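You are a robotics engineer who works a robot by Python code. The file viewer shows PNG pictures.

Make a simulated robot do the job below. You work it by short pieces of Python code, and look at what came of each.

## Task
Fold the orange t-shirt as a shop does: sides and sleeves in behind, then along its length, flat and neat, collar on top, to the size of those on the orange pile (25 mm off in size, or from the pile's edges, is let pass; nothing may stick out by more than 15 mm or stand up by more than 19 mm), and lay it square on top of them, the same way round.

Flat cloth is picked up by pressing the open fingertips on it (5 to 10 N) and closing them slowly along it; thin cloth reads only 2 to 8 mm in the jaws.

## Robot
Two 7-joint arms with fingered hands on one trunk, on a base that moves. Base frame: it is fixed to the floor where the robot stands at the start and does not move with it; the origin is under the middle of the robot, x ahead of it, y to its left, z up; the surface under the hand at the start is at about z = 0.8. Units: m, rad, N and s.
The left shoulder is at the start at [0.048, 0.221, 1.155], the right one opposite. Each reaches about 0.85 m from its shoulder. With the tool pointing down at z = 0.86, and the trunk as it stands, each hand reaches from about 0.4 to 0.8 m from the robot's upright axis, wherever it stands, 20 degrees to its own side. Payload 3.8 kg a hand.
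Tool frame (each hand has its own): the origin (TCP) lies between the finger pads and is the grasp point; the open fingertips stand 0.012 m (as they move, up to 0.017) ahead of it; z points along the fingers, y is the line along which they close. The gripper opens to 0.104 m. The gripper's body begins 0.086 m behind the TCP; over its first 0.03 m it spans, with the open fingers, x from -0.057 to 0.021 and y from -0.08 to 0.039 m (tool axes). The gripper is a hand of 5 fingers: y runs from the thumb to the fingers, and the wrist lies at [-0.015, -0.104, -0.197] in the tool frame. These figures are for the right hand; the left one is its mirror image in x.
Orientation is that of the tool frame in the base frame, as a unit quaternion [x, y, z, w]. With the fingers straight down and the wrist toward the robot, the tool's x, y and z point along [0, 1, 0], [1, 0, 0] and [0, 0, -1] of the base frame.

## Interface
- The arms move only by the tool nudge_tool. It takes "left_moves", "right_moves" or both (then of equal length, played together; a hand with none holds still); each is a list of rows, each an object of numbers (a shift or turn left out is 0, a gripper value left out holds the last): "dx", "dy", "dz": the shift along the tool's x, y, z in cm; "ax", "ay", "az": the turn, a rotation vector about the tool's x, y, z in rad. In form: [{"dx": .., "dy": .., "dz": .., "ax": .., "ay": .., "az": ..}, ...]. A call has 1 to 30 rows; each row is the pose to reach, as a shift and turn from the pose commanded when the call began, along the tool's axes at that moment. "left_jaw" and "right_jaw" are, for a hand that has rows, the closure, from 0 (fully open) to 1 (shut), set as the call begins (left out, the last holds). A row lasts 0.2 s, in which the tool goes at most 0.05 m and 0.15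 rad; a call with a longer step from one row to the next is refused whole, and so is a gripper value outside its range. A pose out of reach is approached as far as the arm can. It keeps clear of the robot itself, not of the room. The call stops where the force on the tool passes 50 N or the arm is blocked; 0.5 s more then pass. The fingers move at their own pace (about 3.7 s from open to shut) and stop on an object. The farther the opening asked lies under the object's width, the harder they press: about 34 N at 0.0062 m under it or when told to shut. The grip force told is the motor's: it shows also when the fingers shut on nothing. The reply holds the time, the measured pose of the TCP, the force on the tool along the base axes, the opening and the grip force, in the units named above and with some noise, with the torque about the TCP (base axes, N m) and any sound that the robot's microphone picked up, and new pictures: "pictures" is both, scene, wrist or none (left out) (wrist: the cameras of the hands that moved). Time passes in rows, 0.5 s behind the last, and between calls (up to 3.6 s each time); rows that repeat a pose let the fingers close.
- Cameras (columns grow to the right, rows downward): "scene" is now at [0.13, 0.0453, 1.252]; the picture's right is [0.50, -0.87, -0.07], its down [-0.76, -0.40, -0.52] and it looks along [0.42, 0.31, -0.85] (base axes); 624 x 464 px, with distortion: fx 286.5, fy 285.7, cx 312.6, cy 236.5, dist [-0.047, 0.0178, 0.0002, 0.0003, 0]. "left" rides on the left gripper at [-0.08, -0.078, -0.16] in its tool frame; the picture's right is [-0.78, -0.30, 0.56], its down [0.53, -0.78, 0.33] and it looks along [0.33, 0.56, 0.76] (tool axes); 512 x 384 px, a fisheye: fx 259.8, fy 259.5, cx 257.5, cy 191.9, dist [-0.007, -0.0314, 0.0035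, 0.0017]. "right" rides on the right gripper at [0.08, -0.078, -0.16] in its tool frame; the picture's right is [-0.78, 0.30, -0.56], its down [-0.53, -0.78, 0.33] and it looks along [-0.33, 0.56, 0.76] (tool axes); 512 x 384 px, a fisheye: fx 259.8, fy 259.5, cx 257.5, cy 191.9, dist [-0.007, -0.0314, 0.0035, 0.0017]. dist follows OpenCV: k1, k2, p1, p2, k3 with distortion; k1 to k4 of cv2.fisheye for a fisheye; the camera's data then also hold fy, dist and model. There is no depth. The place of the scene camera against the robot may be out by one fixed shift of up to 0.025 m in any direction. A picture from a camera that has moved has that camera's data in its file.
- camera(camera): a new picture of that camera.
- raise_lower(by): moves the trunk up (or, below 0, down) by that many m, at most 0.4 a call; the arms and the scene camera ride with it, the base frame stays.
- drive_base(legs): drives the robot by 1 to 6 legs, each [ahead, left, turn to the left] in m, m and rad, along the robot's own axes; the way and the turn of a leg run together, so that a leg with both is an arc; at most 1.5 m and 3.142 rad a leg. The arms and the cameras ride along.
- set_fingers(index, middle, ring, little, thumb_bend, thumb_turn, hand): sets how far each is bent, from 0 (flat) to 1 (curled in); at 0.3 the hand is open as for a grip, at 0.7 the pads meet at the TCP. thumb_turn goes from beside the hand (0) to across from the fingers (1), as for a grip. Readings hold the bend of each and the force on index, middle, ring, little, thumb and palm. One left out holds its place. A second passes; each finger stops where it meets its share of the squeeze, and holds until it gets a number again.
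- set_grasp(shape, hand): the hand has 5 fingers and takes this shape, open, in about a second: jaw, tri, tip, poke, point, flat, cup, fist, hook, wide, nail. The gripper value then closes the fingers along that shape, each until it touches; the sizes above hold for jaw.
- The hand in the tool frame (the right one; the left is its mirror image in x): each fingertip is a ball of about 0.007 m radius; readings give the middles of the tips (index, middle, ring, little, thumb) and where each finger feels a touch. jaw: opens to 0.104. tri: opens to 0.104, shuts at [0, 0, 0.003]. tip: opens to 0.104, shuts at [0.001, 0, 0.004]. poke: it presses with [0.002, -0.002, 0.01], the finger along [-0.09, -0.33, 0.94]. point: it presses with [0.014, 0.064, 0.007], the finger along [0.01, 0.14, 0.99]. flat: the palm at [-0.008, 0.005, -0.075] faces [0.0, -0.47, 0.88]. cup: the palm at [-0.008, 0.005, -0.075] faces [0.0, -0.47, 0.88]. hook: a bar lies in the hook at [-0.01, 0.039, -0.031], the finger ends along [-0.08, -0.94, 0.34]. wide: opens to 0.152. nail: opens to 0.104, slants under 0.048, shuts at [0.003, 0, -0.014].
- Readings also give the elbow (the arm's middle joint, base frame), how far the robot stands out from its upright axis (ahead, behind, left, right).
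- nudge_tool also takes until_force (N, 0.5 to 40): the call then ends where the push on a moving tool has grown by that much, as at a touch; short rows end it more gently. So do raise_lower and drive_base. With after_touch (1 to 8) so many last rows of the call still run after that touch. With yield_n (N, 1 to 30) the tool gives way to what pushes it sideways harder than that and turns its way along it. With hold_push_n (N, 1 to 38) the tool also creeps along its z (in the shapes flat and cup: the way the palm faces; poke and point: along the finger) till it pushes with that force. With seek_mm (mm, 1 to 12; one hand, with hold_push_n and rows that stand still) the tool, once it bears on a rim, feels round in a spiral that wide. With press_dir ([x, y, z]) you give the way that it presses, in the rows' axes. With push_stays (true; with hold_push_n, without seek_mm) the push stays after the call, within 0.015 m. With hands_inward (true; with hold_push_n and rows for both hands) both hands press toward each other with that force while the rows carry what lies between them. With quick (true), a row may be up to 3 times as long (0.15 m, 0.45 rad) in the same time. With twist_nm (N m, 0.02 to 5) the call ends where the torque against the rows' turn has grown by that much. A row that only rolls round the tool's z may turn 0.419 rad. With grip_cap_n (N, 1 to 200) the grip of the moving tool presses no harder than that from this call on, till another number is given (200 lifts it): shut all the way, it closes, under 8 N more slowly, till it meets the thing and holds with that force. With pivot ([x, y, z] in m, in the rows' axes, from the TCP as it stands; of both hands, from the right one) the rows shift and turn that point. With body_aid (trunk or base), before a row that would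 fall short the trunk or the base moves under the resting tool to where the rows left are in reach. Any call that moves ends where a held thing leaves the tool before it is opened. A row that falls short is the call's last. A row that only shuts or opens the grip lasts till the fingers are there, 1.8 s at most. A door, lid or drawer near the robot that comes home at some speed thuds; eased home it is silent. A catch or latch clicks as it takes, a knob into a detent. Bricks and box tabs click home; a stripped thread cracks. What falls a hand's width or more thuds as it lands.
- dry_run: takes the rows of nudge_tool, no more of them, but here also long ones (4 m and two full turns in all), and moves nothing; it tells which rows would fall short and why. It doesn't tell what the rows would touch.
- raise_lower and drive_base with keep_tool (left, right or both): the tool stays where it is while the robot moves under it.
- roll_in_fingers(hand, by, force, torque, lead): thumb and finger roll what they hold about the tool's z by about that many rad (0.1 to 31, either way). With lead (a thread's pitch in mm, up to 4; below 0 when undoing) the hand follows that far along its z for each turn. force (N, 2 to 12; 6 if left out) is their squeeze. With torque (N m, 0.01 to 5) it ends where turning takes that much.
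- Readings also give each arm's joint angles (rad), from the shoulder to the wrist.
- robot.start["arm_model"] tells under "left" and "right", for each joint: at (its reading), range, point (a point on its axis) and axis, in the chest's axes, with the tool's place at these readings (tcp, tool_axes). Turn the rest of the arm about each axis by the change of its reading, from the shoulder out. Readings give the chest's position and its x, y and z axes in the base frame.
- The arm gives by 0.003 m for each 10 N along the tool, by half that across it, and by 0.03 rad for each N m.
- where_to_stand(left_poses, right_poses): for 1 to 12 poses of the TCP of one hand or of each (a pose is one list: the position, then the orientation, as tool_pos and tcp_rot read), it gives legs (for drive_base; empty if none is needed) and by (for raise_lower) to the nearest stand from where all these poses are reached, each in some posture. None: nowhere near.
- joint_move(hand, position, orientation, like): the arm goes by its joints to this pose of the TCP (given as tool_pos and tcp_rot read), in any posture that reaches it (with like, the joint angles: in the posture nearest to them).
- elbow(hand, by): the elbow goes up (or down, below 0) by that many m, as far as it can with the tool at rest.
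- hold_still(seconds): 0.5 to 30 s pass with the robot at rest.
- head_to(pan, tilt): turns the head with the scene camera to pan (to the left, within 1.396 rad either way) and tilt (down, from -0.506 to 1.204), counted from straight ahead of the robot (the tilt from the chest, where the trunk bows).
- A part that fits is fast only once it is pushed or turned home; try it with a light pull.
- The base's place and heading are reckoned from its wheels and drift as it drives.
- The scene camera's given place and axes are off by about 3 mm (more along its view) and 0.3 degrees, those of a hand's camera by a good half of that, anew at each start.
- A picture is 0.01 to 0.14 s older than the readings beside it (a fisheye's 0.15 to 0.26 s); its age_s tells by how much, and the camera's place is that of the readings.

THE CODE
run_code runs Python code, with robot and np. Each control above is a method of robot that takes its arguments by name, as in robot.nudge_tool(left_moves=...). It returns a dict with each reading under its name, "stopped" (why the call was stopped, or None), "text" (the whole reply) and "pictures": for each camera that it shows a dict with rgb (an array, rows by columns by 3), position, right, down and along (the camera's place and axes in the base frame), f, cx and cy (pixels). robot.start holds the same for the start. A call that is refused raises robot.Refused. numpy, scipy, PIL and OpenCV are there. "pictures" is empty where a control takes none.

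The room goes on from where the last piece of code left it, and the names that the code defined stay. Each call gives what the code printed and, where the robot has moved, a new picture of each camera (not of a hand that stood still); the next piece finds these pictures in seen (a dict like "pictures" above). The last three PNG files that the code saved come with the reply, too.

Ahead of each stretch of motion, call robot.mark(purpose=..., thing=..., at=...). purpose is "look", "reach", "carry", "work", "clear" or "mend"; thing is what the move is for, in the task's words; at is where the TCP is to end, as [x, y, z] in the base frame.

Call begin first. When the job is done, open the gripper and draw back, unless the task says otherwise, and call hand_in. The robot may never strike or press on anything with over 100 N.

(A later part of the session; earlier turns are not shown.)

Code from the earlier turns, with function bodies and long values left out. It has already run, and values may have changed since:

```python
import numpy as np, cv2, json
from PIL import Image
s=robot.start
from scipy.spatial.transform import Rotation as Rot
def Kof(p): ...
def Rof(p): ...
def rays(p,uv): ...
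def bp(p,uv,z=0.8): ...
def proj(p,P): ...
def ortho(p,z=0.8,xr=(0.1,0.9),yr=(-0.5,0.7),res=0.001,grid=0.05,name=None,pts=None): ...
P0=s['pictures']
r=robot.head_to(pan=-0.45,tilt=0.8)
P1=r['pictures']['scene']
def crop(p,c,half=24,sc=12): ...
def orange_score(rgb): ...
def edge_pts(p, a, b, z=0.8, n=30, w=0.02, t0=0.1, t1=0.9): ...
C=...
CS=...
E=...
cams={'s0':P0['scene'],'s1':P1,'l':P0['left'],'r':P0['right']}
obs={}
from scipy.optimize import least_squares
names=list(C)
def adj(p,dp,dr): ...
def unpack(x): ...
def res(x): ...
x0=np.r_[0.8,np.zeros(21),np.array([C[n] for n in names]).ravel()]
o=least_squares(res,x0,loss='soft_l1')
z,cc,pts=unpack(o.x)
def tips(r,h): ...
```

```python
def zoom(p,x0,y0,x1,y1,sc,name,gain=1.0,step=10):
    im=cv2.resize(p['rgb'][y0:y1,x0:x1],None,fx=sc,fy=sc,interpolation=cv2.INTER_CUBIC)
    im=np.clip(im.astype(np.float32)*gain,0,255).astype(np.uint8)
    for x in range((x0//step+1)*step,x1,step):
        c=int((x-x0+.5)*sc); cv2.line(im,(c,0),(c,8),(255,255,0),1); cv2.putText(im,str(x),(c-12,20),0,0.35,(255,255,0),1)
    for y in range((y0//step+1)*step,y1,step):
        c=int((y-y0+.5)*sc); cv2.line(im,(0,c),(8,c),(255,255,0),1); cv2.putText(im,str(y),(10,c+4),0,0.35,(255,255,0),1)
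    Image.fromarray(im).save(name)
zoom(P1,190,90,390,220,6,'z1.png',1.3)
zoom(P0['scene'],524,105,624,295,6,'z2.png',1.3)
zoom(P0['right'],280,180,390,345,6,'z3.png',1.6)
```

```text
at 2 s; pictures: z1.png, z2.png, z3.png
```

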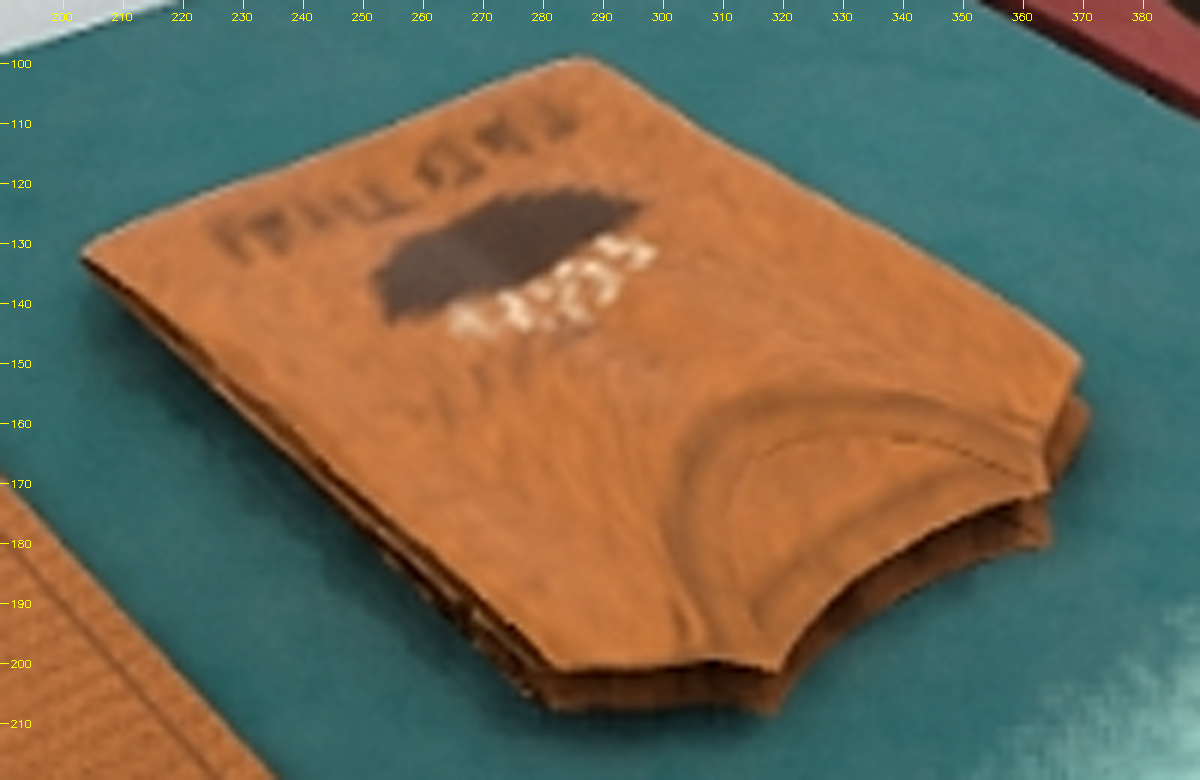

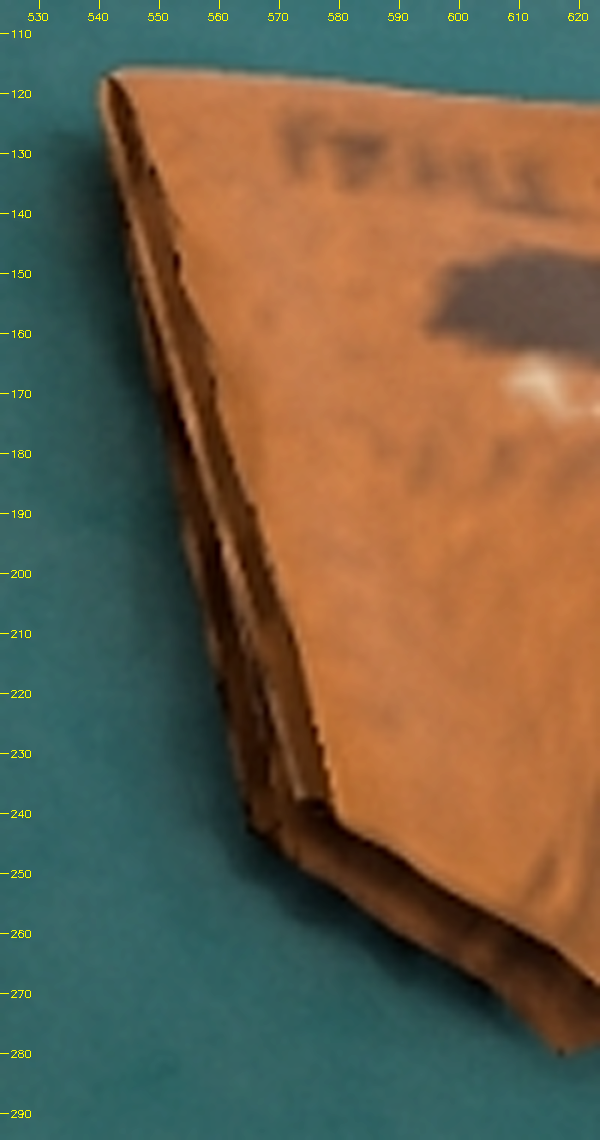

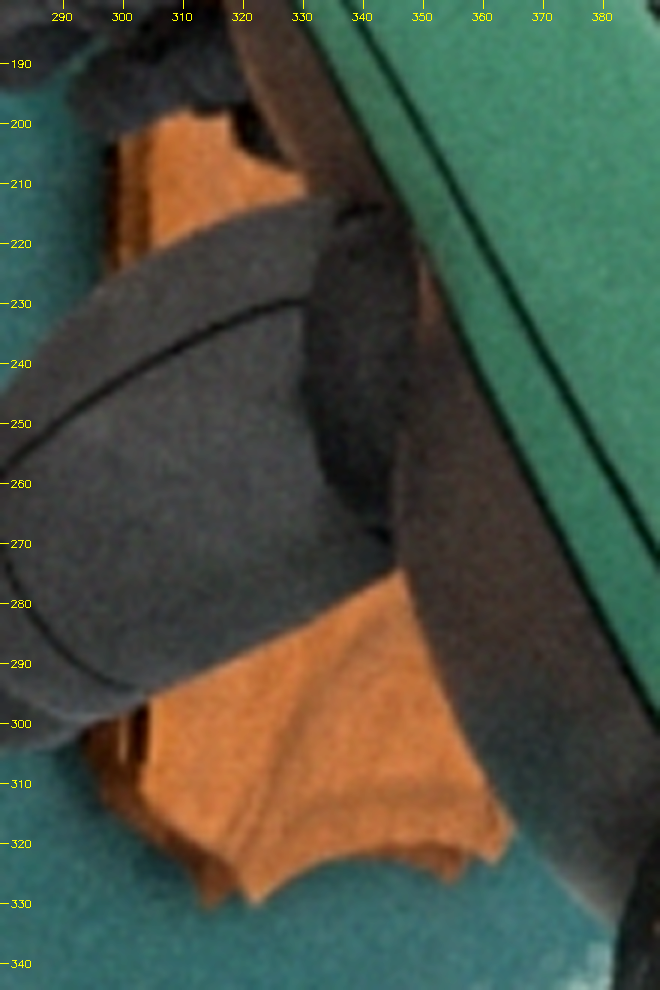

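```python
def tri(lst):
    A=np.zeros((3,3));b=np.zeros(3);L=[]
    for p,uv in lst:
        d=rays(p,[uv])[0];M=np.eye(3)-np.outer(d,d);A+=M;b+=M@p['position'];L.append((M,p['position']))
    X=np.linalg.solve(A,b); return X,[round(float(np.linalg.norm(M@(X-o_))),4) for M,o_ in L]
print('near-left top',tri([(cc['s1'],(282,201)),(cc['s0'],(580,241.5)),(cc['r'],(303,311))]))
print('neck left top',tri([(cc['s1'],(319.5,201)),(cc['r'],(322,330.5))]))
print('neck right top',tri([(cc['s1'],(364.5,171.5)),(cc['r'],(362.5,323))]))
print('neck left low',tri([(cc['s1'],(318.5,209)),(cc['r'],(314.5,331)),(cc['s0'],(617,280))]))
print('neck right low',tri([(cc['s1'],(364.5,180.5)),(cc['r'],(355,326.5))]))
print('far left',tri([(cc['s1'],(203,131.5)),(cc['s0'],(541.5,117))]))
# table frame
cn=(pts['hn']+pts['hf'])/2; ca=(pts['an']+pts['af'])/2
d1=(pts['hn']-pts['an']);d2=pts['hf']-pts['af'];d3=pts['hf']-pts['hn']
print(np.degrees(np.arctan2(d1[0],-d1[1])),np.degrees(np.arctan2(d2[0],-d2[1])),np.degrees(np.arctan2(d3[1],d3[0])))
TH=np.radians(15.6)
A_=np.array([np.cos(TH),np.sin(TH)]); B_=np.array([-np.sin(TH),np.cos(TH)])
def toT(P):
    P=np.array(P,float); return np.stack([P[...,:2]@A_,P[...,:2]@B_],-1)
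for n in names: print(n,toT(pts[n]))
for zz in (0.835,0.845,0.855):
    print(zz,toT(bp(cc['s1'],[(203,131.5),(287,97.5),(370,149.5),(364.5,171.5),(319.5,201),(282,201)],zz)).round(3).tolist())
print('table edges',toT(bp(cc['s1'],[(491,169),(306,65),(150,460),(100,125)],0.806)))
print('table edges',toT(bp(cc['s0'],[(135,284),(623,400),(108,195),(217,55),(500,73)],0.806)))
```

```text
near-left top (array([ 0.5094, -0.1904,  0.8369]), [0.0014, 0.0017, 0.0004])
neck left top (array([ 0.488 , -0.2618,  0.829 ]), [0.0006, 0.0006])
neck right top (array([ 0.5352, -0.401 ,  0.8274]), [0.0002, 0.0002])
neck left low (array([ 0.4854, -0.2607,  0.8094]), [0.0006, 0.0002, 0.0007])
neck right low (array([ 0.5264, -0.4001,  0.8076]), [0.0003, 0.0003])
far left (array([ 0.8093, -0.0996,  0.8345]), [0.0001, 0.0001])
15.657548072423099 15.513395881779967 15.674917438776841
hn [ 0.3587 -0.2326]
an [0.3583 0.1798]
sln [0.3122 0.1586]
sun [0.2241 0.2965]
shn [0.3895 0.4017]
nn [0.5303 0.454 ]
nf [0.6856 0.4507]
shf [0.8143 0.4036]
suf [0.9857 0.2971]
slf [0.9009 0.158 ]
af [0.8492 0.1794]
hf [ 0.8485 -0.2319]
0.835 [[0.752, -0.313], [0.768, -0.588], [0.45, -0.595], [0.403, -0.522], [0.396, -0.38], [0.442, -0.321]]
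0.845 [[0.737, -0.308], [0.752, -0.576], [0.442, -0.583], [0.396, -0.512], [0.389, -0.373], [0.434, -0.315]]
0.855 [[0.721, -0.302], [0.736, -0.563], [0.434, -0.57], [0.389, -0.501], [0.382, -0.365], [0.426, -0.309]]
table edges [[ 0.2301 -0.8302]
 [ 0.9678 -0.8328]
 [ 0.2197  0.0521]
 [ 0.9864 -0.1298]]
table edges [[ 0.2223  0.3695]
 [ 0.2245 -0.3475]
 [ 0.387   0.545 ]
 [ 0.959   0.5517]
 [ 0.9697 -0.2623]]
at 2 s; pictures: none, as the robot has not moved
```

```python
def W(a,b,z): return np.r_[a*A_+b*B_,z]
RT=Rot.from_euler('z',TH).as_matrix()
RD=np.array([[0,1,0],[1,0,0],[0,0,-1.]]).T
def ori(yaw=0,pitch=0,roll=0):
    # table frame; yaw about vertical (deg), pitch>0: fingers point forward (tool z toward tool y side)
    return RT@Rot.from_euler('z',yaw,degrees=True).as_matrix()@Rot.from_euler('y',-pitch,degrees=True).as_matrix()@Rot.from_euler('x',roll,degrees=True).as_matrix()@RD
def pose(a,b,z,*o,**k): return list(W(a,b,z))+list(Rot.from_matrix(ori(*o,**k)).as_quat())
def ws(l=None,r=None):
    kw={}
    if l: kw['left_poses']=l
    if r: kw['right_poses']=r
    try:
        q=robot.where_to_stand(**kw); return q['text']
    except Exception as e: return 'ERR '+str(e)
print('near',ws([pose(0.26,0.27,0.815),pose(0.47,0.27,1.02),pose(0.68,0.27,0.82)],[pose(0.38,-0.21,0.815),pose(0.47,-0.21,0.92),pose(0.56,-0.21,0.82)]))
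print('far',ws([pose(0.95,0.27,0.815)],[pose(0.83,-0.21,0.815)]))
print('far L only',ws([pose(0.95,0.27,0.815)]))
print('far L tilt',ws([pose(0.95,0.27,0.815,0,25)]))
print('far .85',ws([pose(0.85,0.27,0.815)]))
print('floor pts s0',toT(bp(cc['s0'],[(204,331),(234,336),(221,306),(558,417),(623,421),(603,413)],0.02)))
print('floor pts s1',toT(bp(cc['s1'],[(383,300),(320,402),(348,405),(368,437),(210,455)],0.0)))
print(toT(bp(cc['s1'],[(320,402),(348,405),(368,437),(210,455)],0.25)))
```

```text
near legs: [[0.075, -0.15, 0.0]]
by: -0.1
far legs: [[0.15, 0.0, 0.0]]
by: -0.1
far L only legs: [[0.075, 0.15, 0.0], [0.0, 0.0, -0.262]]
by: -0.1
far L tilt legs: [[0.075, 0.15, 0.0], [0.0, 0.0, -0.262]]
by: -0.1
far .85 legs: [[0.15, 0.0, 0.0]]
by: -0.1
floor pts s0 [[ 0.2721  0.6019]
 [ 0.2843  0.4659]
 [ 0.3924  0.5734]
 [ 0.2888 -0.7672]
 [ 0.3303 -0.9716]
 [ 0.3391 -0.9155]]
floor pts s1 [[ 0.2853 -0.7807]
 [ 0.163  -0.2619]
 [ 0.0845 -0.3365]
 [-0.0372 -0.318 ]
 [ 0.2899  0.1379]]
[[ 0.1535 -0.2259]
 [ 0.0908 -0.2856]
 [-0.0065 -0.2708]
 [ 0.255   0.0937]]
at 2 s; pictures: scene
```

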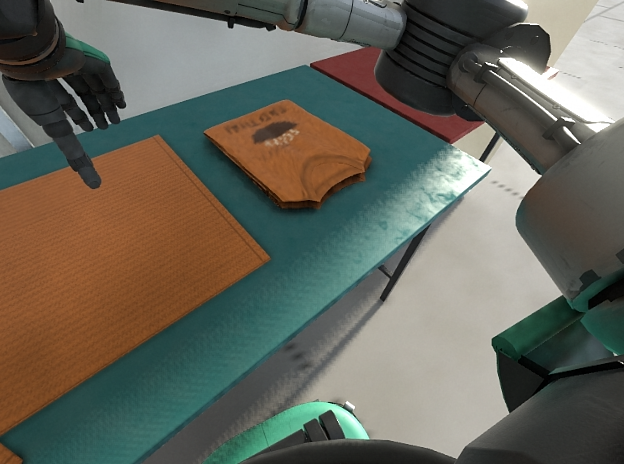

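```python
from scipy.spatial.transform import Slerp
last=r
def cur(h,r_=None):
    r_=r_ or last
    return np.array(r_[h+'_tool_pos'],float),Rot.from_quat(r_[h+'_tcp_rot']).as_matrix()
def mkrows(p0,R0,path):
    out=[]
    for p,R in path:
        d=R0.T@(np.array(p)-p0)*100; a=Rot.from_matrix(R0.T@R).as_rotvec()
        out.append(dict(dx=float(d[0]),dy=float(d[1]),dz=float(d[2]),ax=float(a[0]),ay=float(a[1]),az=float(a[2])))
    return out
def emu(path,stand):
    # stand=(a,b,heading in table frame deg): returns the path as seen if the robot stood there
    x,y,th=last['robot x, y, heading']
    Rn=Rot.from_euler('z',TH+np.radians(stand[2])).as_matrix(); pn=W(stand[0],stand[1],0)
    Rc=Rot.from_euler('z',th).as_matrix(); pc=np.array([x,y,0])
    return [(Rc@Rn.T@(p-pn)+pc,Rc@Rn.T@R) for p,R in path]
def dry(l=None,r_=None,stand=None):
    kw={}
    for h,pa in (('left',l),('right',r_)):
        if pa:
            if stand: pa=emu(pa,stand)
            kw[h+'_moves']=mkrows(*cur(h),pa)
    try: return robot.dry_run(**kw)['text']
    except Exception as e: return 'ERR '+str(e)
def TP(a,b,z,*o,**k): return (W(a,b,z),ori(*o,**k))
for st in [(0,0,0),(-0.05,0.02,0),(-0.1,0.02,0)]:
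  for yl,yr in [(0,0),(-20,20)]:
    L=[TP(0.27,0.28,0.9,yl),TP(0.26,0.28,0.815,yl),TP(0.33,0.28,0.93,yl),TP(0.47,0.28,1.0,yl),TP(0.6,0.28,0.93,yl),TP(0.69,0.28,0.82,yl)]
    R_=[TP(0.39,-0.21,0.9,yr),TP(0.385,-0.21,0.815,yr),TP(0.42,-0.21,0.87,yr),TP(0.47,-0.21,0.9,yr),TP(0.52,-0.21,0.87,yr),TP(0.56,-0.21,0.82,yr)]
    print(st,yl,dry(L,R_,st))
```

```text
(0, 0, 0) 0 left hand would fall short: row 1, 2, 3, 4 (row 1: joint 4 at its end (1 is at the shoulder); short by 0.134 m and 0.0 rad; another posture of the arm reaches the last pose; with body_aid the robot looks for a place from which the rows are in reach)
right hand would fall short: row 1 (row 1: joint 4 at its end (1 is at the shoulder); short by 0.023 m and 0.0 rad; another posture of the arm reaches the last pose; with body_aid the robot looks for a place from which the rows are in reach)
left fingertips at the last pose, as now bent (base frame): [[0.747, 0.273, 0.817], [0.748, 0.29, 0.816], [0.749, 0.307, 0.82], [0.746, 0.321, 0.839], [0.63, 0.279, 0.818]]
right fingertips at the last pose, as now bent (base frame): [[0.617, -0.206, 0.817], [0.618, -0.223, 0.816], [0.618, -0.24, 0.82], [0.616, -0.255, 0.839], [0.5, -0.211, 0.818]]
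(0, 0, 0) -20 left hand would fall short: row 1, 2, 3 (row 1: joint 4 at its end (1 is at the shoulder); short by 0.118 m and 0.175 rad; another posture of the arm reaches the last pose; with body_aid the robot looks for a place from which the rows are in reach)
left fingertips at the last pose, as now bent (base frame): [[0.742, 0.253, 0.817], [0.748, 0.269, 0.816], [0.755, 0.284, 0.82], [0.757, 0.299, 0.839], [0.634, 0.299, 0.818]]
right fingertips at the last pose, as now bent (base frame): [[0.611, -0.186, 0.817], [0.618, -0.202, 0.816], [0.624, -0.218, 0.82], [0.627, -0.232, 0.839], [0.504, -0.232, 0.818]]
(-0.05, 0.02, 0) 0 left hand would fall short: row 1, 2, 3 (row 1: joint 4 at its end (1 is at the shoulder); short by 0.112 m and 0.0 rad; another posture of the arm reaches the last pose; with body_aid the robot looks for a place from which the rows are in reach)
left fingertips at the last pose, as now bent (base frame): [[0.797, 0.252, 0.817], [0.798, 0.269, 0.816], [0.799, 0.286, 0.82], [0.796, 0.301, 0.839], [0.68, 0.259, 0.818]]
right fingertips at the last pose, as now bent (base frame): [[0.667, -0.226, 0.817], [0.668, -0.243, 0.816], [0.668, -0.26, 0.82], [0.666, -0.275, 0.839], [0.55, -0.232, 0.818]]
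(-0.05, 0.02, 0) -20 left hand would fall short: row 1, 2, 3 (row 1: joint 4 at its end (1 is at the shoulder); short by 0.089 m and 0.157 rad; another posture of the arm reaches the last pose; with body_aid the robot looks for a place from which the rows are in reach)
left fingertips at the last pose, as now bent (base frame): [[0.792, 0.233, 0.817], [0.798, 0.249, 0.816], [0.805, 0.264, 0.82], [0.807, 0.279, 0.839], [0.684, 0.279, 0.818]]
right fingertips at the last pose, as now bent (base frame): [[0.662, -0.206, 0.817], [0.668, -0.222, 0.816], [0.674, -0.238, 0.82], [0.677, -0.253, 0.839], [0.554, -0.252, 0.818]]
(-0.1, 0.02, 0) 0 left hand would fall short: row 1, 2, 6 (row 1: joint 4 at its end (1 is at the shoulder); short by 0.057 m and 0.0 rad; the last pose is in reach with the trunk moved by -0.15 m; with body_aid the robot looks for a place from which the rows are in reach)
left fingertips at the last pose, as now bent (base frame): [[0.847, 0.252, 0.817], [0.848, 0.269, 0.816], [0.849, 0.286, 0.82], [0.846, 0.301, 0.839], [0.73, 0.259, 0.818]]
right fingertips at the last pose, as now bent (base frame): [[0.717, -0.226, 0.818], [0.718, -0.243, 0.817], [0.718, -0.26, 0.821], [0.716, -0.275, 0.84], [0.6, -0.232, 0.818]]
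(-0.1, 0.02, 0) -20 left hand would fall short: row 6 (row 6: the arm is stretched; short by 0.06 m and 0.0 rad; the last pose is in reach with the trunk moved by -0.2 m; with body_aid the robot looks for a place from which the rows are in reach)
left fingertips at the last pose, as now bent (base frame): [[0.842, 0.233, 0.817], [0.848, 0.249, 0.816], [0.855, 0.264, 0.82], [0.857, 0.279, 0.839], [0.734, 0.279, 0.818]]
right fingertips at the last pose, as now bent (base frame): [[0.712, -0.206, 0.818], [0.718, -0.222, 0.817], [0.724, -0.238, 0.821], [0.727, -0.253, 0.84], [0.604, -0.252, 0.818]]
at 2 s; pictures: scene
```

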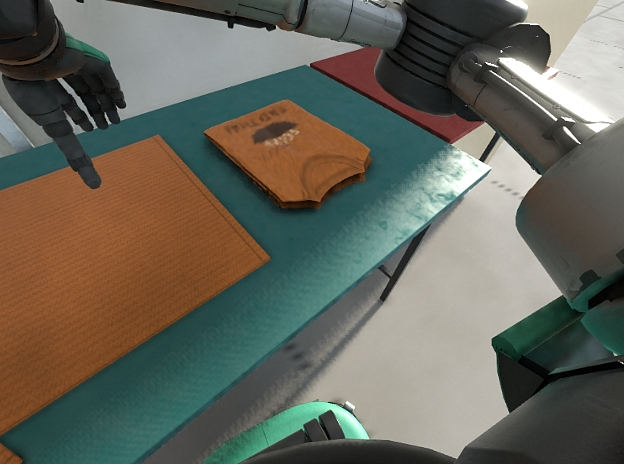

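```python
for a in (0.9,0.95,1.0,1.05,1.1,1.2):
    print(a,ws([pose(a,0.25,0.815)],[pose(a,-0.2,0.815)]).replace('\n',' '))
AM=s['arm_model']
def fk(h,q,full=False):
    m=AM[h]; R=np.eye(3); t=np.zeros(3); J=[]
    for i in range(7):
        ax=np.array(m['axis'][i]); ax=ax/np.linalg.norm(ax); pt=np.array(m['point'][i])
        J.append((R@ax,R@pt+t))
        Ri=Rot.from_rotvec(ax*(q[i]-m['at'][i])).as_matrix()
        t=R@(pt-Ri@pt)+t; R=R@Ri
    p=R@np.array(m['tcp'])+t; Rt=R@np.array(m['tool_axes']).T
    return (p,Rt,J) if full else (p,Rt)
Rch=np.array(s['chest axes']).T; pch=np.array(s['chest position'])
for h in ('left','right'):
    p,Rt=fk(h,s[h+'_joint angles']); print(h,Rch@p+pch,p+pch,s[h+'_tool_pos'])
    p,Rt,J=fk(h,s[h+'_joint angles'],True)
    print(np.linalg.norm(J[3][1]-J[1][1]),np.linalg.norm(J[5][1]-J[3][1]))
    for q4 in (0.035,0.3,0.6,1.0,2.0,2.3,2.513):
        q=np.array(s[h+'_joint angles']);q[3]=q4;J=fk(h,q,True)[2];print(q4,round(np.linalg.norm(J[5][1]-J[1][1]),3),end='; ')
    print()
```

```text
0.9 legs: [[0.15, 0.075, 0.0], [0.0, 0.0, 0.262]] by: -0.1
0.95 legs: None by: None
1.0 legs: None by: None
1.05 legs: None by: None
1.1 legs: None by: None
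1.2 legs: None by: None
left [0.4034 0.4141 1.0168] [0.4188 0.4141 1.0704] [0.4035, 0.4143, 1.0166]
0.2935376983844824 0.32936273181317505
0.035 0.621; 0.3 0.622; 0.6 0.61; 1.0 0.573; 2.0 0.386; 2.3 0.309; 2.513 0.25; 
right [0.4931 0.0526 1.0315] [0.5058 0.0526 1.0967] [0.4934, 0.0527, 1.0311]
0.2935071726203164 0.3293681524757758
0.035 0.621; 0.3 0.622; 0.6 0.61; 1.0 0.573; 2.0 0.386; 2.3 0.309; 2.513 0.25;
at 2 s; pictures: scene
```

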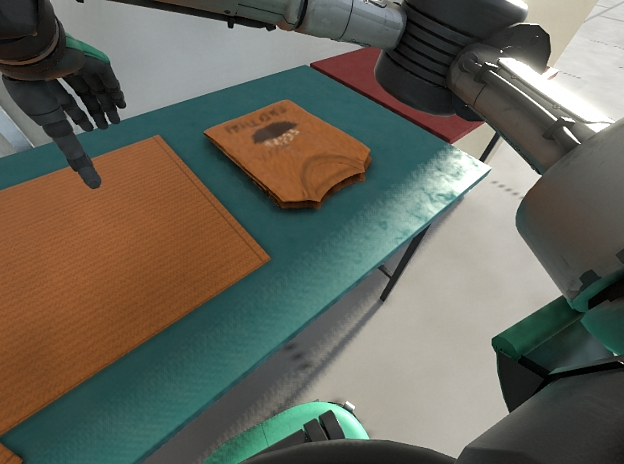

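```python
def orthoT(p,z=0.806,ar=(0.2,1.0),br=(-0.65,0.55),res=0.001,grid=0.05,name=None,pts=None,gain=1.2,poly=None):
    as_=np.arange(ar[1],ar[0],-res); bs=np.arange(br[1],br[0],-res)
    Aa,Bb=np.meshgrid(as_,bs,indexing='ij')
    XY=Aa.ravel()[:,None]*A_+Bb.ravel()[:,None]*B_
    uv=proj(p,np.c_[XY,np.full(len(XY),z)]).astype(np.float32)
    im=cv2.remap(p['rgb'],uv[:,0].reshape(Aa.shape),uv[:,1].reshape(Aa.shape),cv2.INTER_CUBIC)
    im=np.ascontiguousarray(np.clip(im.astype(np.float32)*gain,0,255).astype(np.uint8))
    px=lambda q:(int(round((br[1]-q[1])/res)),int(round((ar[1]-q[0])/res)))
    if grid:
        ov=im.copy()
        xs=np.arange(np.ceil(ar[0]/grid)*grid,ar[1]+1e-6,grid); ys=np.arange(np.ceil(br[0]/grid)*grid,br[1]+1e-6,grid)
        for x in xs: r0=px((x,0))[1]; cv2.line(ov,(0,r0),(im.shape[1],r0),(255,255,255),1)
        for y in ys: c=px((0,y))[0]; cv2.line(ov,(c,0),(c,im.shape[0]),(255,255,255),1)
        im=cv2.addWeighted(im,0.8,ov,0.2,0)
        for x in xs: cv2.putText(im,'%.2f'%x,(2,px((x,0))[1]-2),0,0.4,(255,255,0),1)
        for y in ys: cv2.putText(im,'%.2f'%y,(px((0,y))[0]+2,12),0,0.4,(255,255,0),1)
    if pts is not None:
        for q in pts: cv2.circle(im,px(q),3,(0,255,255),1)
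    if poly is not None: cv2.polylines(im,[np.array([px(q) for q in poly],np.int32)],True,(0,255,255),1)
    if name: Image.fromarray(im).save(name)
    return im
orthoT(cc['s0'],z=0.8098,ar=(0.2,0.75),br=(0.1,0.55),res=0.0005,name='n.png')
def arcs(al,bl,ar_,br_,af,yl,yr,zs=0.818,n=8,up=0.06):
    L=[TP(al,bl,zs+up,yl),TP(al,bl,zs,yl)];R_=[TP(ar_,br_,zs+up,yr),TP(ar_,br_,zs,yr)]
    for t in np.linspace(0,np.pi,n+1)[1:]:
        L.append(TP(af+(al-af)*np.cos(t),bl,zs+0.92*abs(al-af)*np.sin(t),yl)); R_.append(TP(af+(ar_-af)*np.cos(t),br_,zs+0.92*abs(ar_-af)*np.sin(t),yr))
    return L,R_
def wd(h,path,stand,dz=0):
    Rn=Rot.from_euler('z',TH+np.radians(stand[2])).as_matrix(); sg=1 if h=='left' else -1
    sh=W(stand[0],stand[1],0)+Rn@np.array([0.048,0.221*sg,1.155+dz])
    return np.array([np.linalg.norm(p+R@np.array([0.015*sg,-0.104,-0.197])-sh) for p,R in path])
def short(t): return ' | '.join(x[:150] for x in t.split('\n') if 'fingertips' not in x)
for st,dz in [((0,0,-15.6),0.2),((-0.05,0,0),0.1),((-0.05,-0.08,0),0.0),((-0.02,-0.12,0),0.0),((-0.02,-0.12,0),0.05),((-0.08,-0.06,-15.6),0.0),((-0.06,-0.08,-15.6),0.05),((0,0,15),0)]:
    L,R_=arcs(0.262,0.285,0.385,-0.21,0.4665,-13,15)
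    print(st,dz,wd('left',L,st,dz).round(2),wd('right',R_,st,dz).round(2))
    sh=lambda P:[(p-[0,0,dz],R) for p,R in P]
    print('   ',short(dry(sh(L),sh(R_),st)))
```

```text
(0, 0, -15.6) 0.2 [0.31 0.37 0.3  0.27 0.28 0.33 0.4  0.47 0.54 0.59] [0.41 0.46 0.44 0.43 0.44 0.47 0.5  0.53 0.55 0.58]
    left hand would fall short: row 1 (row 1: joint 4 at its end (1 is at the shoulder); short by 0.24 m and 0.035 rad; another posture of the arm reaches
(-0.05, 0, 0) 0.1 [0.27 0.31 0.27 0.27 0.32 0.39 0.46 0.54 0.59 0.63] [0.34 0.38 0.37 0.37 0.38 0.41 0.44 0.47 0.5  0.51]
    left hand would fall short: row 10 (row 10: the arm is stretched; short by 0.011 m and 0.0 rad; the last pose is in reach with the trunk moved by -0.1
(-0.05, -0.08, 0) 0.0 [0.26 0.28 0.27 0.29 0.35 0.42 0.49 0.55 0.59 0.62] [0.31 0.33 0.32 0.33 0.35 0.38 0.41 0.44 0.46 0.48]
    every row is in reach
(-0.02, -0.12, 0) 0.0 [0.27 0.3  0.28 0.3  0.35 0.41 0.48 0.53 0.58 0.6 ] [0.29 0.31 0.3  0.31 0.33 0.36 0.39 0.42 0.44 0.45]
    every row is in reach
(-0.02, -0.12, 0) 0.05 [0.29 0.32 0.29 0.3  0.34 0.41 0.47 0.54 0.59 0.62] [0.3  0.33 0.32 0.33 0.35 0.37 0.4  0.43 0.46 0.47]
    every row is in reach
(-0.08, -0.06, -15.6) 0.0 [0.24 0.27 0.25 0.27 0.32 0.39 0.46 0.52 0.57 0.59] [0.39 0.41 0.4  0.42 0.44 0.47 0.5  0.53 0.55 0.56]
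    left hand would fall short: row 1, 3 (row 1: joint 4 at its end (1 is at the shoulder); short by 0.052 m and 0.017 rad; another posture of the arm rea
(-0.06, -0.08, -15.6) 0.05 [0.27 0.3  0.27 0.28 0.32 0.38 0.45 0.51 0.56 0.6 ] [0.39 0.41 0.41 0.41 0.43 0.46 0.49 0.52 0.55 0.56]
    every row is in reach
(0, 0, 15) 0 [0.22 0.24 0.22 0.25 0.32 0.39 0.47 0.53 0.58 0.61] [0.21 0.24 0.23 0.23 0.25 0.28 0.31 0.34 0.36 0.38]
    left hand would fall short: row 1, 2, 3, 4 (row 1: joint 4 at its end (1 is at the shoulder); short by 0.118 m and 0.209 rad; another posture of the a | right hand would fall short: row 1, 2, 3, 4, 5, 6 (row 1: joint 4 at its end (1 is at the shoulder); short by 0.189 m and 0.0 rad; another posture of
at 2 s; pictures: scene, n.png
```

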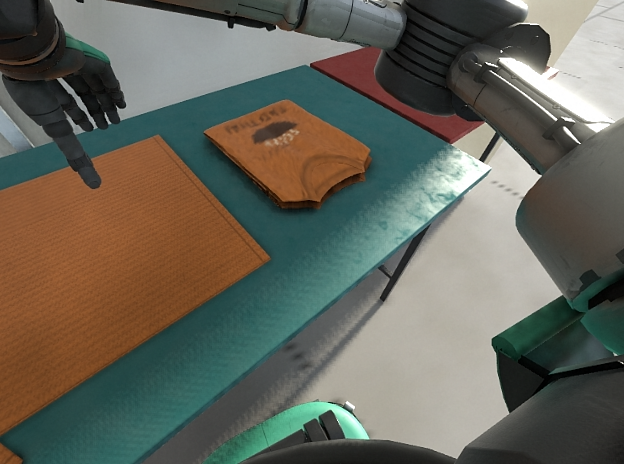

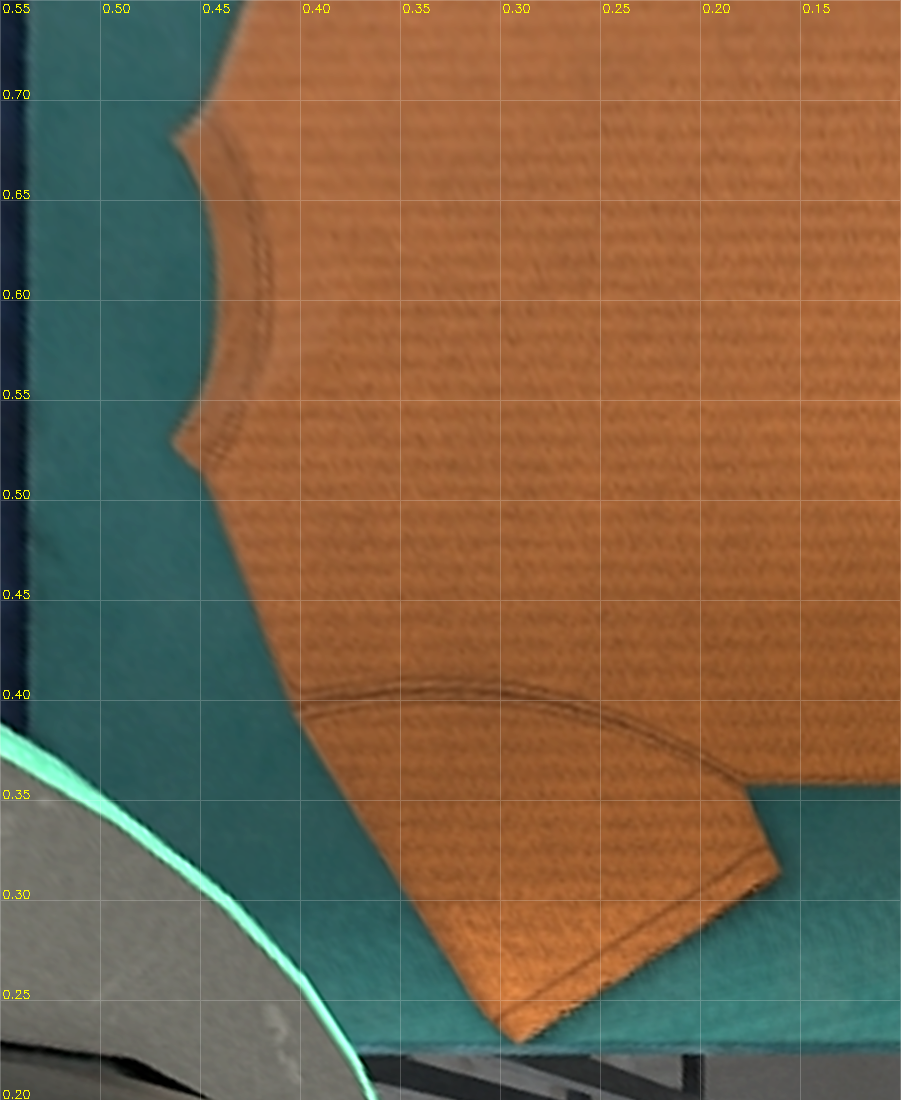

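```python
def leg_to(a,b,hd):
    x,y,th=last['robot x, y, heading']
    D=W(a,b,0)[:2]-np.array([x,y]); c,s_=np.cos(th),np.sin(th); D=np.array([c*D[0]+s_*D[1],-s_*D[0]+c*D[1]])
    t=TH+np.radians(hd)-th
    V=np.eye(2) if abs(t)<1e-4 else np.array([[np.sin(t)/t,-(1-np.cos(t))/t],[(1-np.cos(t))/t,np.sin(t)/t]])
    v=np.linalg.solve(V,D); return [float(v[0]),float(v[1]),float(t)]
def rep(r_,hands=('left','right')):
    print('t',r_['clock'],'stopped',r_['stopped'],'base',toT(np.array(r_['robot x, y, heading'][:2])).round(3),round(np.degrees(r_['robot x, y, heading'][2]-TH),1),'chest',r_['chest position'])
    for h in hands:
        p=np.array(r_[h+'_tool_pos']); print(h,'T',np.r_[toT(p),p[2]].round(4),'F',r_[h+'_contact_force'],'w',r_[h+'_gripper_width'],'gf',r_[h+'_gripper_force'],'ff',r_[h+'_finger forces'],'q',r_[h+'_joint angles'])
    extra=[l for l in r_['text'].split('\n') if not any(l.startswith(k) for k in ('clock','left_','right_','trunk travel','robot x','stands','chest','head pan'))]
    if extra: print(extra)
robot.mark(purpose="reach",thing="near side of the orange t-shirt",at=list(W(0.46,0.18,1.02)))
last=robot.drive_base(legs=[leg_to(-0.025,-0.12,0)]); rep(last)
last=robot.head_to(pan=0.3,tilt=0.88)
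P2=last['pictures']['scene']
SH=o.x[1:4].copy(); SR=(o.x[4:7]+o.x[7:10])/2
def fix(p): return adj(p,SH,SR)
orthoT(fix(P2),z=0.8098,name='o2.png',poly=[toT(pts[n]) for n in names]);
```

```text
t 3.5 stopped None base [-0.024 -0.118] -0.1 chest [0.016, -0.117, 1.16]
left T [0.3789 0.2972 1.0163] F [0.3, -0.1, 0.0] w 0.1037 gf 0.1 ff [0.0, 0.0, 0.0, 0.0, 0.0, 0.1] q [0.0, 0.958, 0.681, 2.215, 1.122, -1.67, 0.201]
right T [ 0.4687 -0.0645  1.031 ] F [0.4, -0.1, -0.1] w 0.1037 gf 0.1 ff [0.0, 0.0, 0.0, 0.0, 0.0, 0.0] q [1.7, 0.305, -1.358, 1.794, -2.168, 1.682, -1.752]
at 5 s; pictures: scene, right, left, o2.png
```

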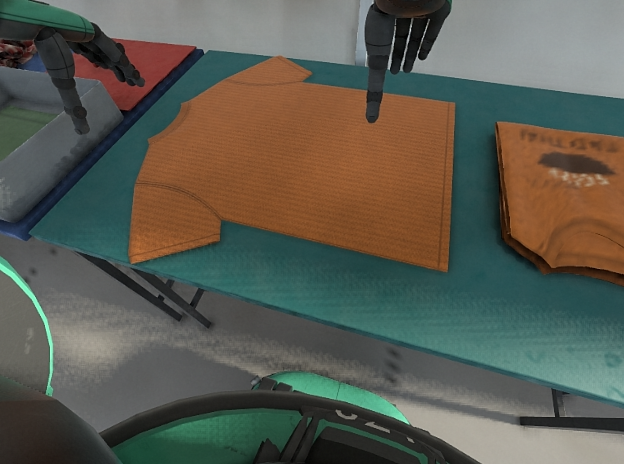

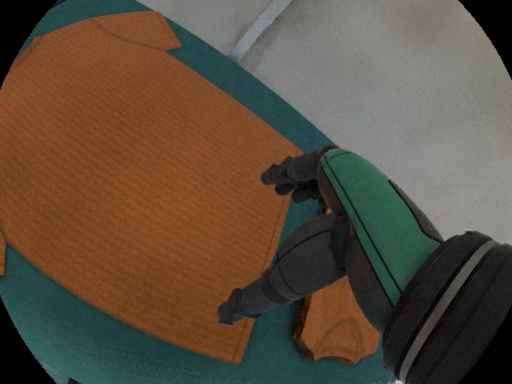

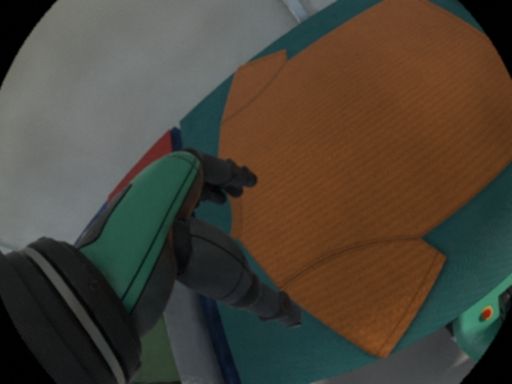

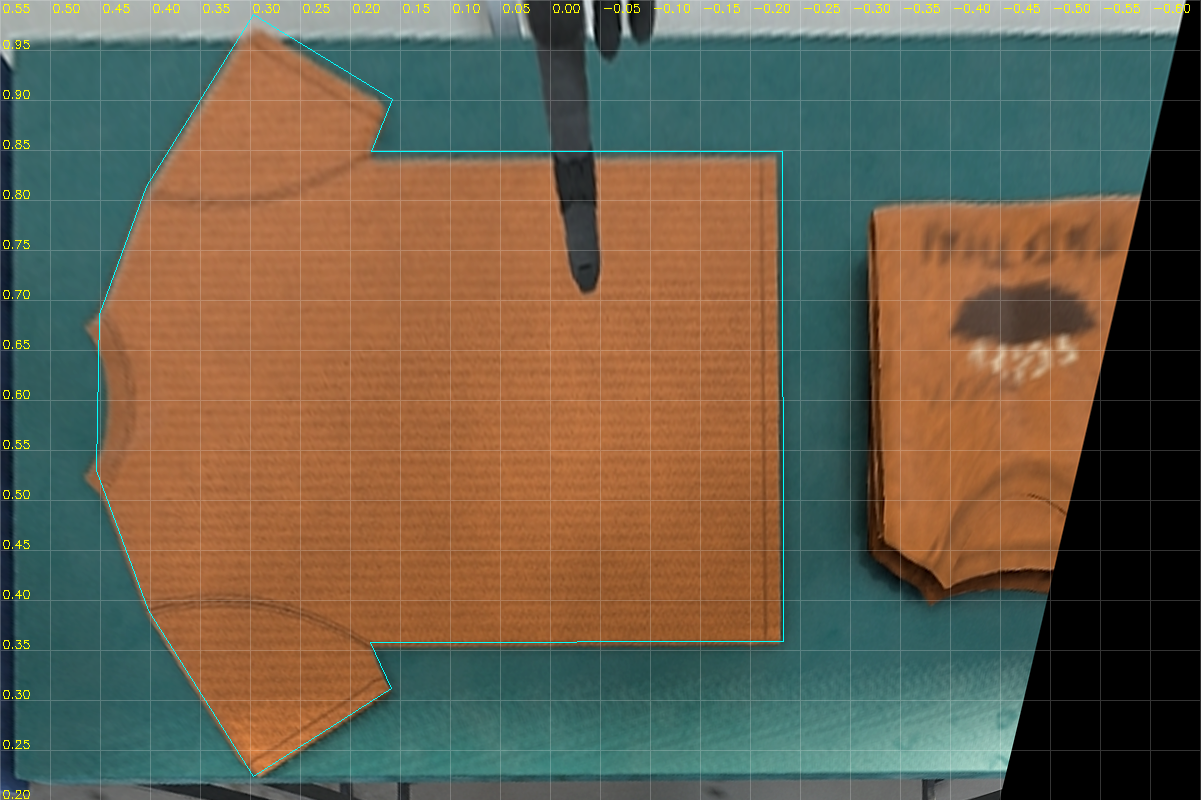

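```python
from scipy.interpolate import PchipInterpolator
def spline(start,way,n,ease=True,u=None):
    P=np.array([start[0]]+[w[0] for w in way]); Rs=Rot.from_matrix([start[1]]+[w[1] for w in way])
    if u is None:
        d=np.linalg.norm(np.diff(P,axis=0),axis=1)+0.1*(Rs[:-1].inv()*Rs[1:]).magnitude()+1e-6
        u=np.r_[0,np.cumsum(d)]/d.sum()
    t=np.arange(1,n+1)/n
    if ease: t=0.5*t+0.5*(0.5-0.5*np.cos(np.pi*t))
    t=np.clip(t,0,1); u=np.array(u,float); u[-1]=1
    return list(zip(PchipInterpolator(u,P)(t),Slerp(u,Rs)(t).as_matrix()))
def okpath(start,path,dm=0.047,da=0.14):
    pr=start
    for p in path:
        if np.linalg.norm(p[0]-pr[0])>dm or Rot.from_matrix(pr[1].T@p[1]).magnitude()>da: return False
        pr=p
    return True
def send(L=None,R=None,check=True,**kw):
    global last
    a={}
    if L is not None: a['left_moves']=mkrows(*cur('left'),L)
    if R is not None: a['right_moves']=mkrows(*cur('right'),R)
    if check:
        t=robot.dry_run(**a)['text']
        if 'every row is in reach' not in t: print('NOT MOVED:',t); return None
    last=robot.nudge_tool(**a,**kw); rep(last,[h for h in ('left','right') if h+'_moves' in a]); return last
def go(L=None,R=None,n=None,dm=0.045,ease=True,u=None,**kw):
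    for k in ([n] if n else range(2,31)):
        pl=spline(cur('left'),L,k,ease,u) if L else None; pr=spline(cur('right'),R,k,ease,u) if R else None
        if (pl is None or okpath(cur('left'),pl,dm)) and (pr is None or okpath(cur('right'),pr,dm)): break
    return send(pl,pr,**kw)
robot.mark(purpose="reach",thing="near sleeve and hem corner of the orange t-shirt",at=list(W(0.263,0.279,0.85)))
go([TP(0.32,0.288,0.92,-7),TP(0.263,0.279,0.85,-13)],[TP(0.42,-0.16,0.92,9),TP(0.3926,-0.208,0.85,15)],n=11,left_jaw=0.615,right_jaw=0.615,pictures='both')
print(last['left_fingertips'],last['right_fingertips'])
```

```text
t 7.6 stopped None base [-0.024 -0.118] -0.1 chest [0.0155, -0.1174, 1.1601]
left T [0.2633 0.2786 0.8502] F [0.0, 0.0, 0.0] w 0.0403 gf 0.1 ff [0.1, 0.1, 0.0, 0.0, 0.1, 0.1] q [-0.543, 0.333, 0.852, 2.417, 1.059, -1.401, -0.442]
right T [ 0.3917 -0.2088  0.8503] F [0.3, -0.1, 0.3] w 0.0403 gf 0.1 ff [0.0, 0.0, 0.0, 0.1, 0.0, 0.0] q [1.372, 0.974, -1.618, 2.316, -2.541, 1.208, -1.888]
["left joints allow a turn about the tool's z of: [3.316, -0.175]", "right joints allow a turn about the tool's z of: [5.411, -0.698]"]
[[-0.0059, 0.0271, 0.0038], [0.0115, 0.0268, 0.0039], [0.0263, 0.0269, -0.0001], [0.0421, 0.0292, -0.012], [0.0002, -0.0277, 0.0034]] [[0.0058, 0.027, 0.004], [-0.0106, 0.0255, 0.0038], [-0.0269, 0.0278, 0.0005], [-0.0419, 0.0295, -0.012], [0.0002, -0.0284, 0.0035]]
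at 8 s; pictures: scene, right, left
```

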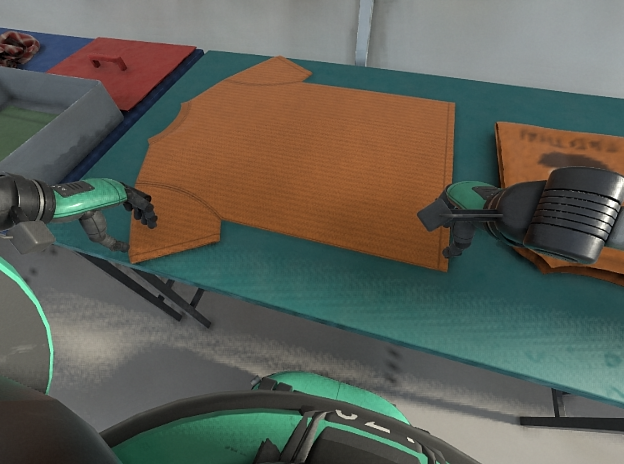

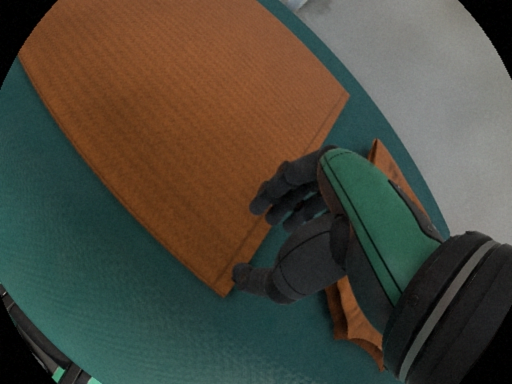

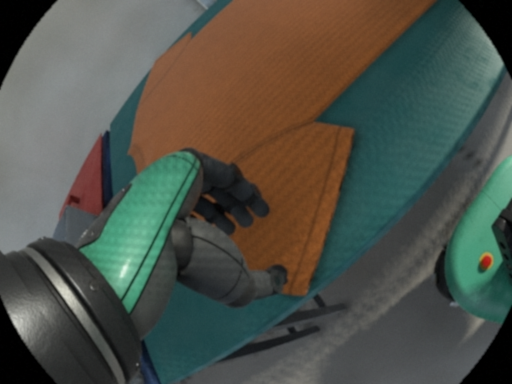

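```python
def hv(h,z=0.808,half=0.1,name=None,c=None,p=None):
    p=p or seen[h]; T=toT(tips(last,h)); c=c if c is not None else toT(cur(h)[0])
    return orthoT(p,z=z,ar=(c[0]-half,c[0]+half),br=(c[1]-half,c[1]+half),res=half/300,grid=0.02,pts=T,name=name,gain=1.5)
Image.fromarray(np.hstack([hv('left'),hv('right')])).save('h.png')
```

```text
at 8 s; pictures: h.png
```

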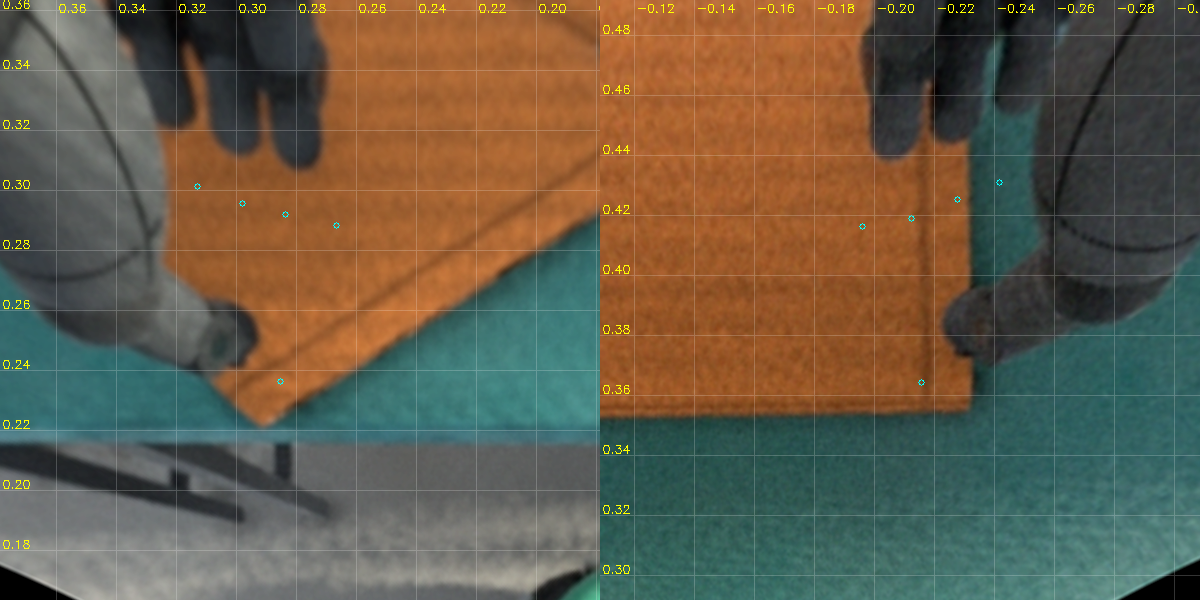

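```python
zs=[0.84,0.83,0.825,0.821,0.818,0.815,0.812,0.809,0.806]
send([TP(0.263,0.280,z_,-13) for z_ in zs],[TP(0.391,-0.208,z_,15) for z_ in zs],until_force=3)
print(last['text'])
```

```text
t 10.1 stopped stopped in row 8 (left hand): the force on the tool changed by as much as was asked; the commanded pose now lies on the row's line, as far along as the tool got base [-0.024 -0.118] -0.1 chest [0.0157, -0.1173, 1.1601]
left T [0.2633 0.2802 0.8165] F [0.5, 0.3, 1.5] w 0.0402 gf 0.0 ff [0.0, 0.1, 0.0, 0.1, 0.0, 0.0] q [-0.56, 0.3, 0.787, 2.358, 1.014, -1.325, -0.501]
right T [ 0.3921 -0.2076  0.8151] F [0.3, -0.2, 0.2] w 0.0401 gf 0.2 ff [0.0, 0.0, 0.0, 0.0, 0.0, 0.0] q [1.306, 0.948, -1.658, 2.262, -2.642, 1.162, -1.857]
["left joints allow a turn about the tool's z of: [3.316, -0.524]", "right joints allow a turn about the tool's z of: [5.411, -0.698]", "stopped in row 8 (left hand): the force on the tool changed by as much as was asked; the commanded pose now lies on the row's line, as far along as the tool got"]
clock: 10.1
left_tool_pos: [0.1782, 0.3407, 0.8165]
left_tcp_rot: [0.691, 0.723, -0.001, 0.0]
left_contact_force: [0.5, 0.3, 1.5]
left_moment: [0.0, -0.05, 0.01]
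left_gripper_width: 0.0402
left_gripper_force: 0.0
left_shape: jaw
left_bend: [0.54, 0.55, 0.55, 0.55, 0.54, 1.0]
left_finger forces: [0.0, 0.1, 0.0, 0.1, 0.0, 0.0]
left_fingertips: [[-0.0059, 0.0271, 0.0038], [0.0115, 0.0268, 0.0039], [0.0263, 0.0269, -0.0001], [0.0421, 0.0292, -0.012], [0.0002, -0.0277, 0.0034]]
left_joint angles: [-0.56, 0.3, 0.787, 2.358, 1.014, -1.325, -0.501]
left_elbow: [-0.186, 0.166, 0.9322]
right_tool_pos: [0.4335, -0.0945, 0.8151]
right_tcp_rot: [0.496, 0.868, 0.001, 0.0]
right_contact_force: [0.3, -0.2, 0.2]
right_moment: [0.03, 0.04, 0.02]
right_gripper_width: 0.0401
right_gripper_force: 0.2
right_shape: jaw
right_bend: [0.55, 0.54, 0.54, 0.54, 0.54, 1.0]
right_finger forces: [0.0, 0.0, 0.0, 0.0, 0.0, 0.0]
right_fingertips: [[0.0058, 0.027, 0.004], [-0.0106, 0.0255, 0.0038], [-0.0269, 0.0278, 0.0005], [-0.0419, 0.0295, -0.012], [0.0002, -0.0284, 0.0035]]
right_joint angles: [1.306, 0.948, -1.658, 2.262, -2.642, 1.162, -1.857]
right_elbow: [0.3439, -0.4829, 1.0771]
left joints allow a turn about the tool's z of: [3.316, -0.524]
right joints allow a turn about the tool's z of: [5.411, -0.698]
trunk travel left (down, up): [-0.232, 0.224]
robot x, y, heading: [0.0089, -0.1199, 0.27]
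stands out: [0.48, 0.35, 0.49, 0.5]
chest position: [0.0157, -0.1173, 1.1601]
chest axes: [[0.9547, 0.2665, -0.1322], [-0.2689, 0.9632, 0.0002], [0.1274, 0.0354, 0.9912]]
head pan, tilt: [0.298, 0.88]
stopped in row 8 (left hand): the force on the tool changed by as much as was asked; the commanded pose now lies on the row's line, as far along as the tool got
at 10 s; pictures: scene, right, left
```

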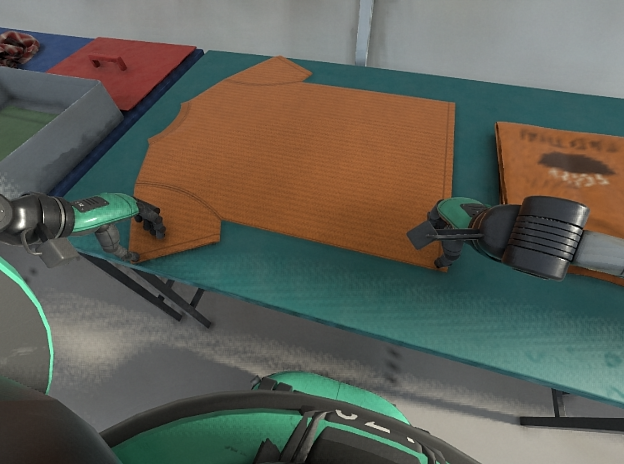

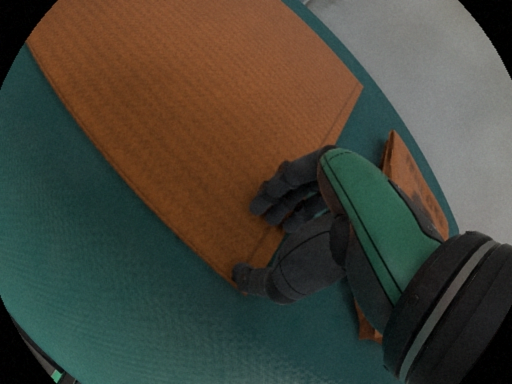

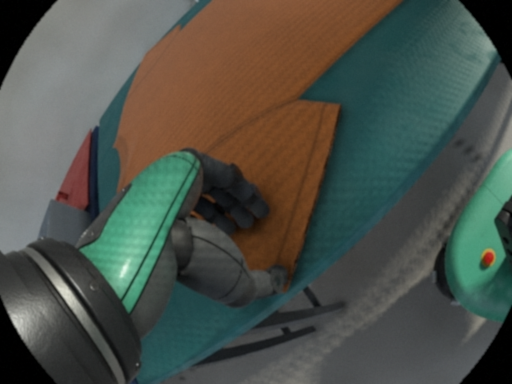

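```python
robot.mark(purpose="work",thing="near sleeve and hem corner of the orange t-shirt",at=list(W(0.277,0.277,0.812)))
last=robot.nudge_tool(left_moves=[{}]*4,right_moves=[{}]*4,hold_push_n=7); rep(last)
print(last['left_moment'],last['right_moment'],last['left_fingertips'],last['right_fingertips'])
```

```text
t 11.1 stopped None base [-0.024 -0.118] -0.1 chest [0.0147, -0.118, 1.1602]
left T [0.2635 0.2799 0.816 ] F [0.8, 0.8, 7.1] w 0.0398 gf 0.0 ff [0.1, 0.0, 0.1, 0.0, 0.0, 0.0] q [-0.56, 0.298, 0.784, 2.354, 1.012, -1.318, -0.504]
right T [ 0.3926 -0.207   0.8129] F [0.5, -0.9, 8.7] w 0.0406 gf 0.1 ff [0.1, 0.1, 0.1, 0.0, 0.0, 0.0] q [1.299, 0.944, -1.662, 2.255, -2.656, 1.154, -1.852]
["left joints allow a turn about the tool's z of: [3.316, -0.524]", "right joints allow a turn about the tool's z of: [5.411, -0.698]"]
[0.02, -0.15, 0.01] [0.02, -0.03, 0.0] [[-0.0059, 0.0271, 0.0038], [0.0115, 0.0268, 0.0039], [0.0263, 0.0269, -0.0001], [0.0421, 0.0292, -0.012], [0.0002, -0.0277, 0.0034]] [[0.0058, 0.027, 0.004], [-0.0106, 0.0255, 0.0038], [-0.0269, 0.0278, 0.0005], [-0.0419, 0.0295, -0.012], [0.0002, -0.0284, 0.0035]]
at 11 s; pictures: scene
```

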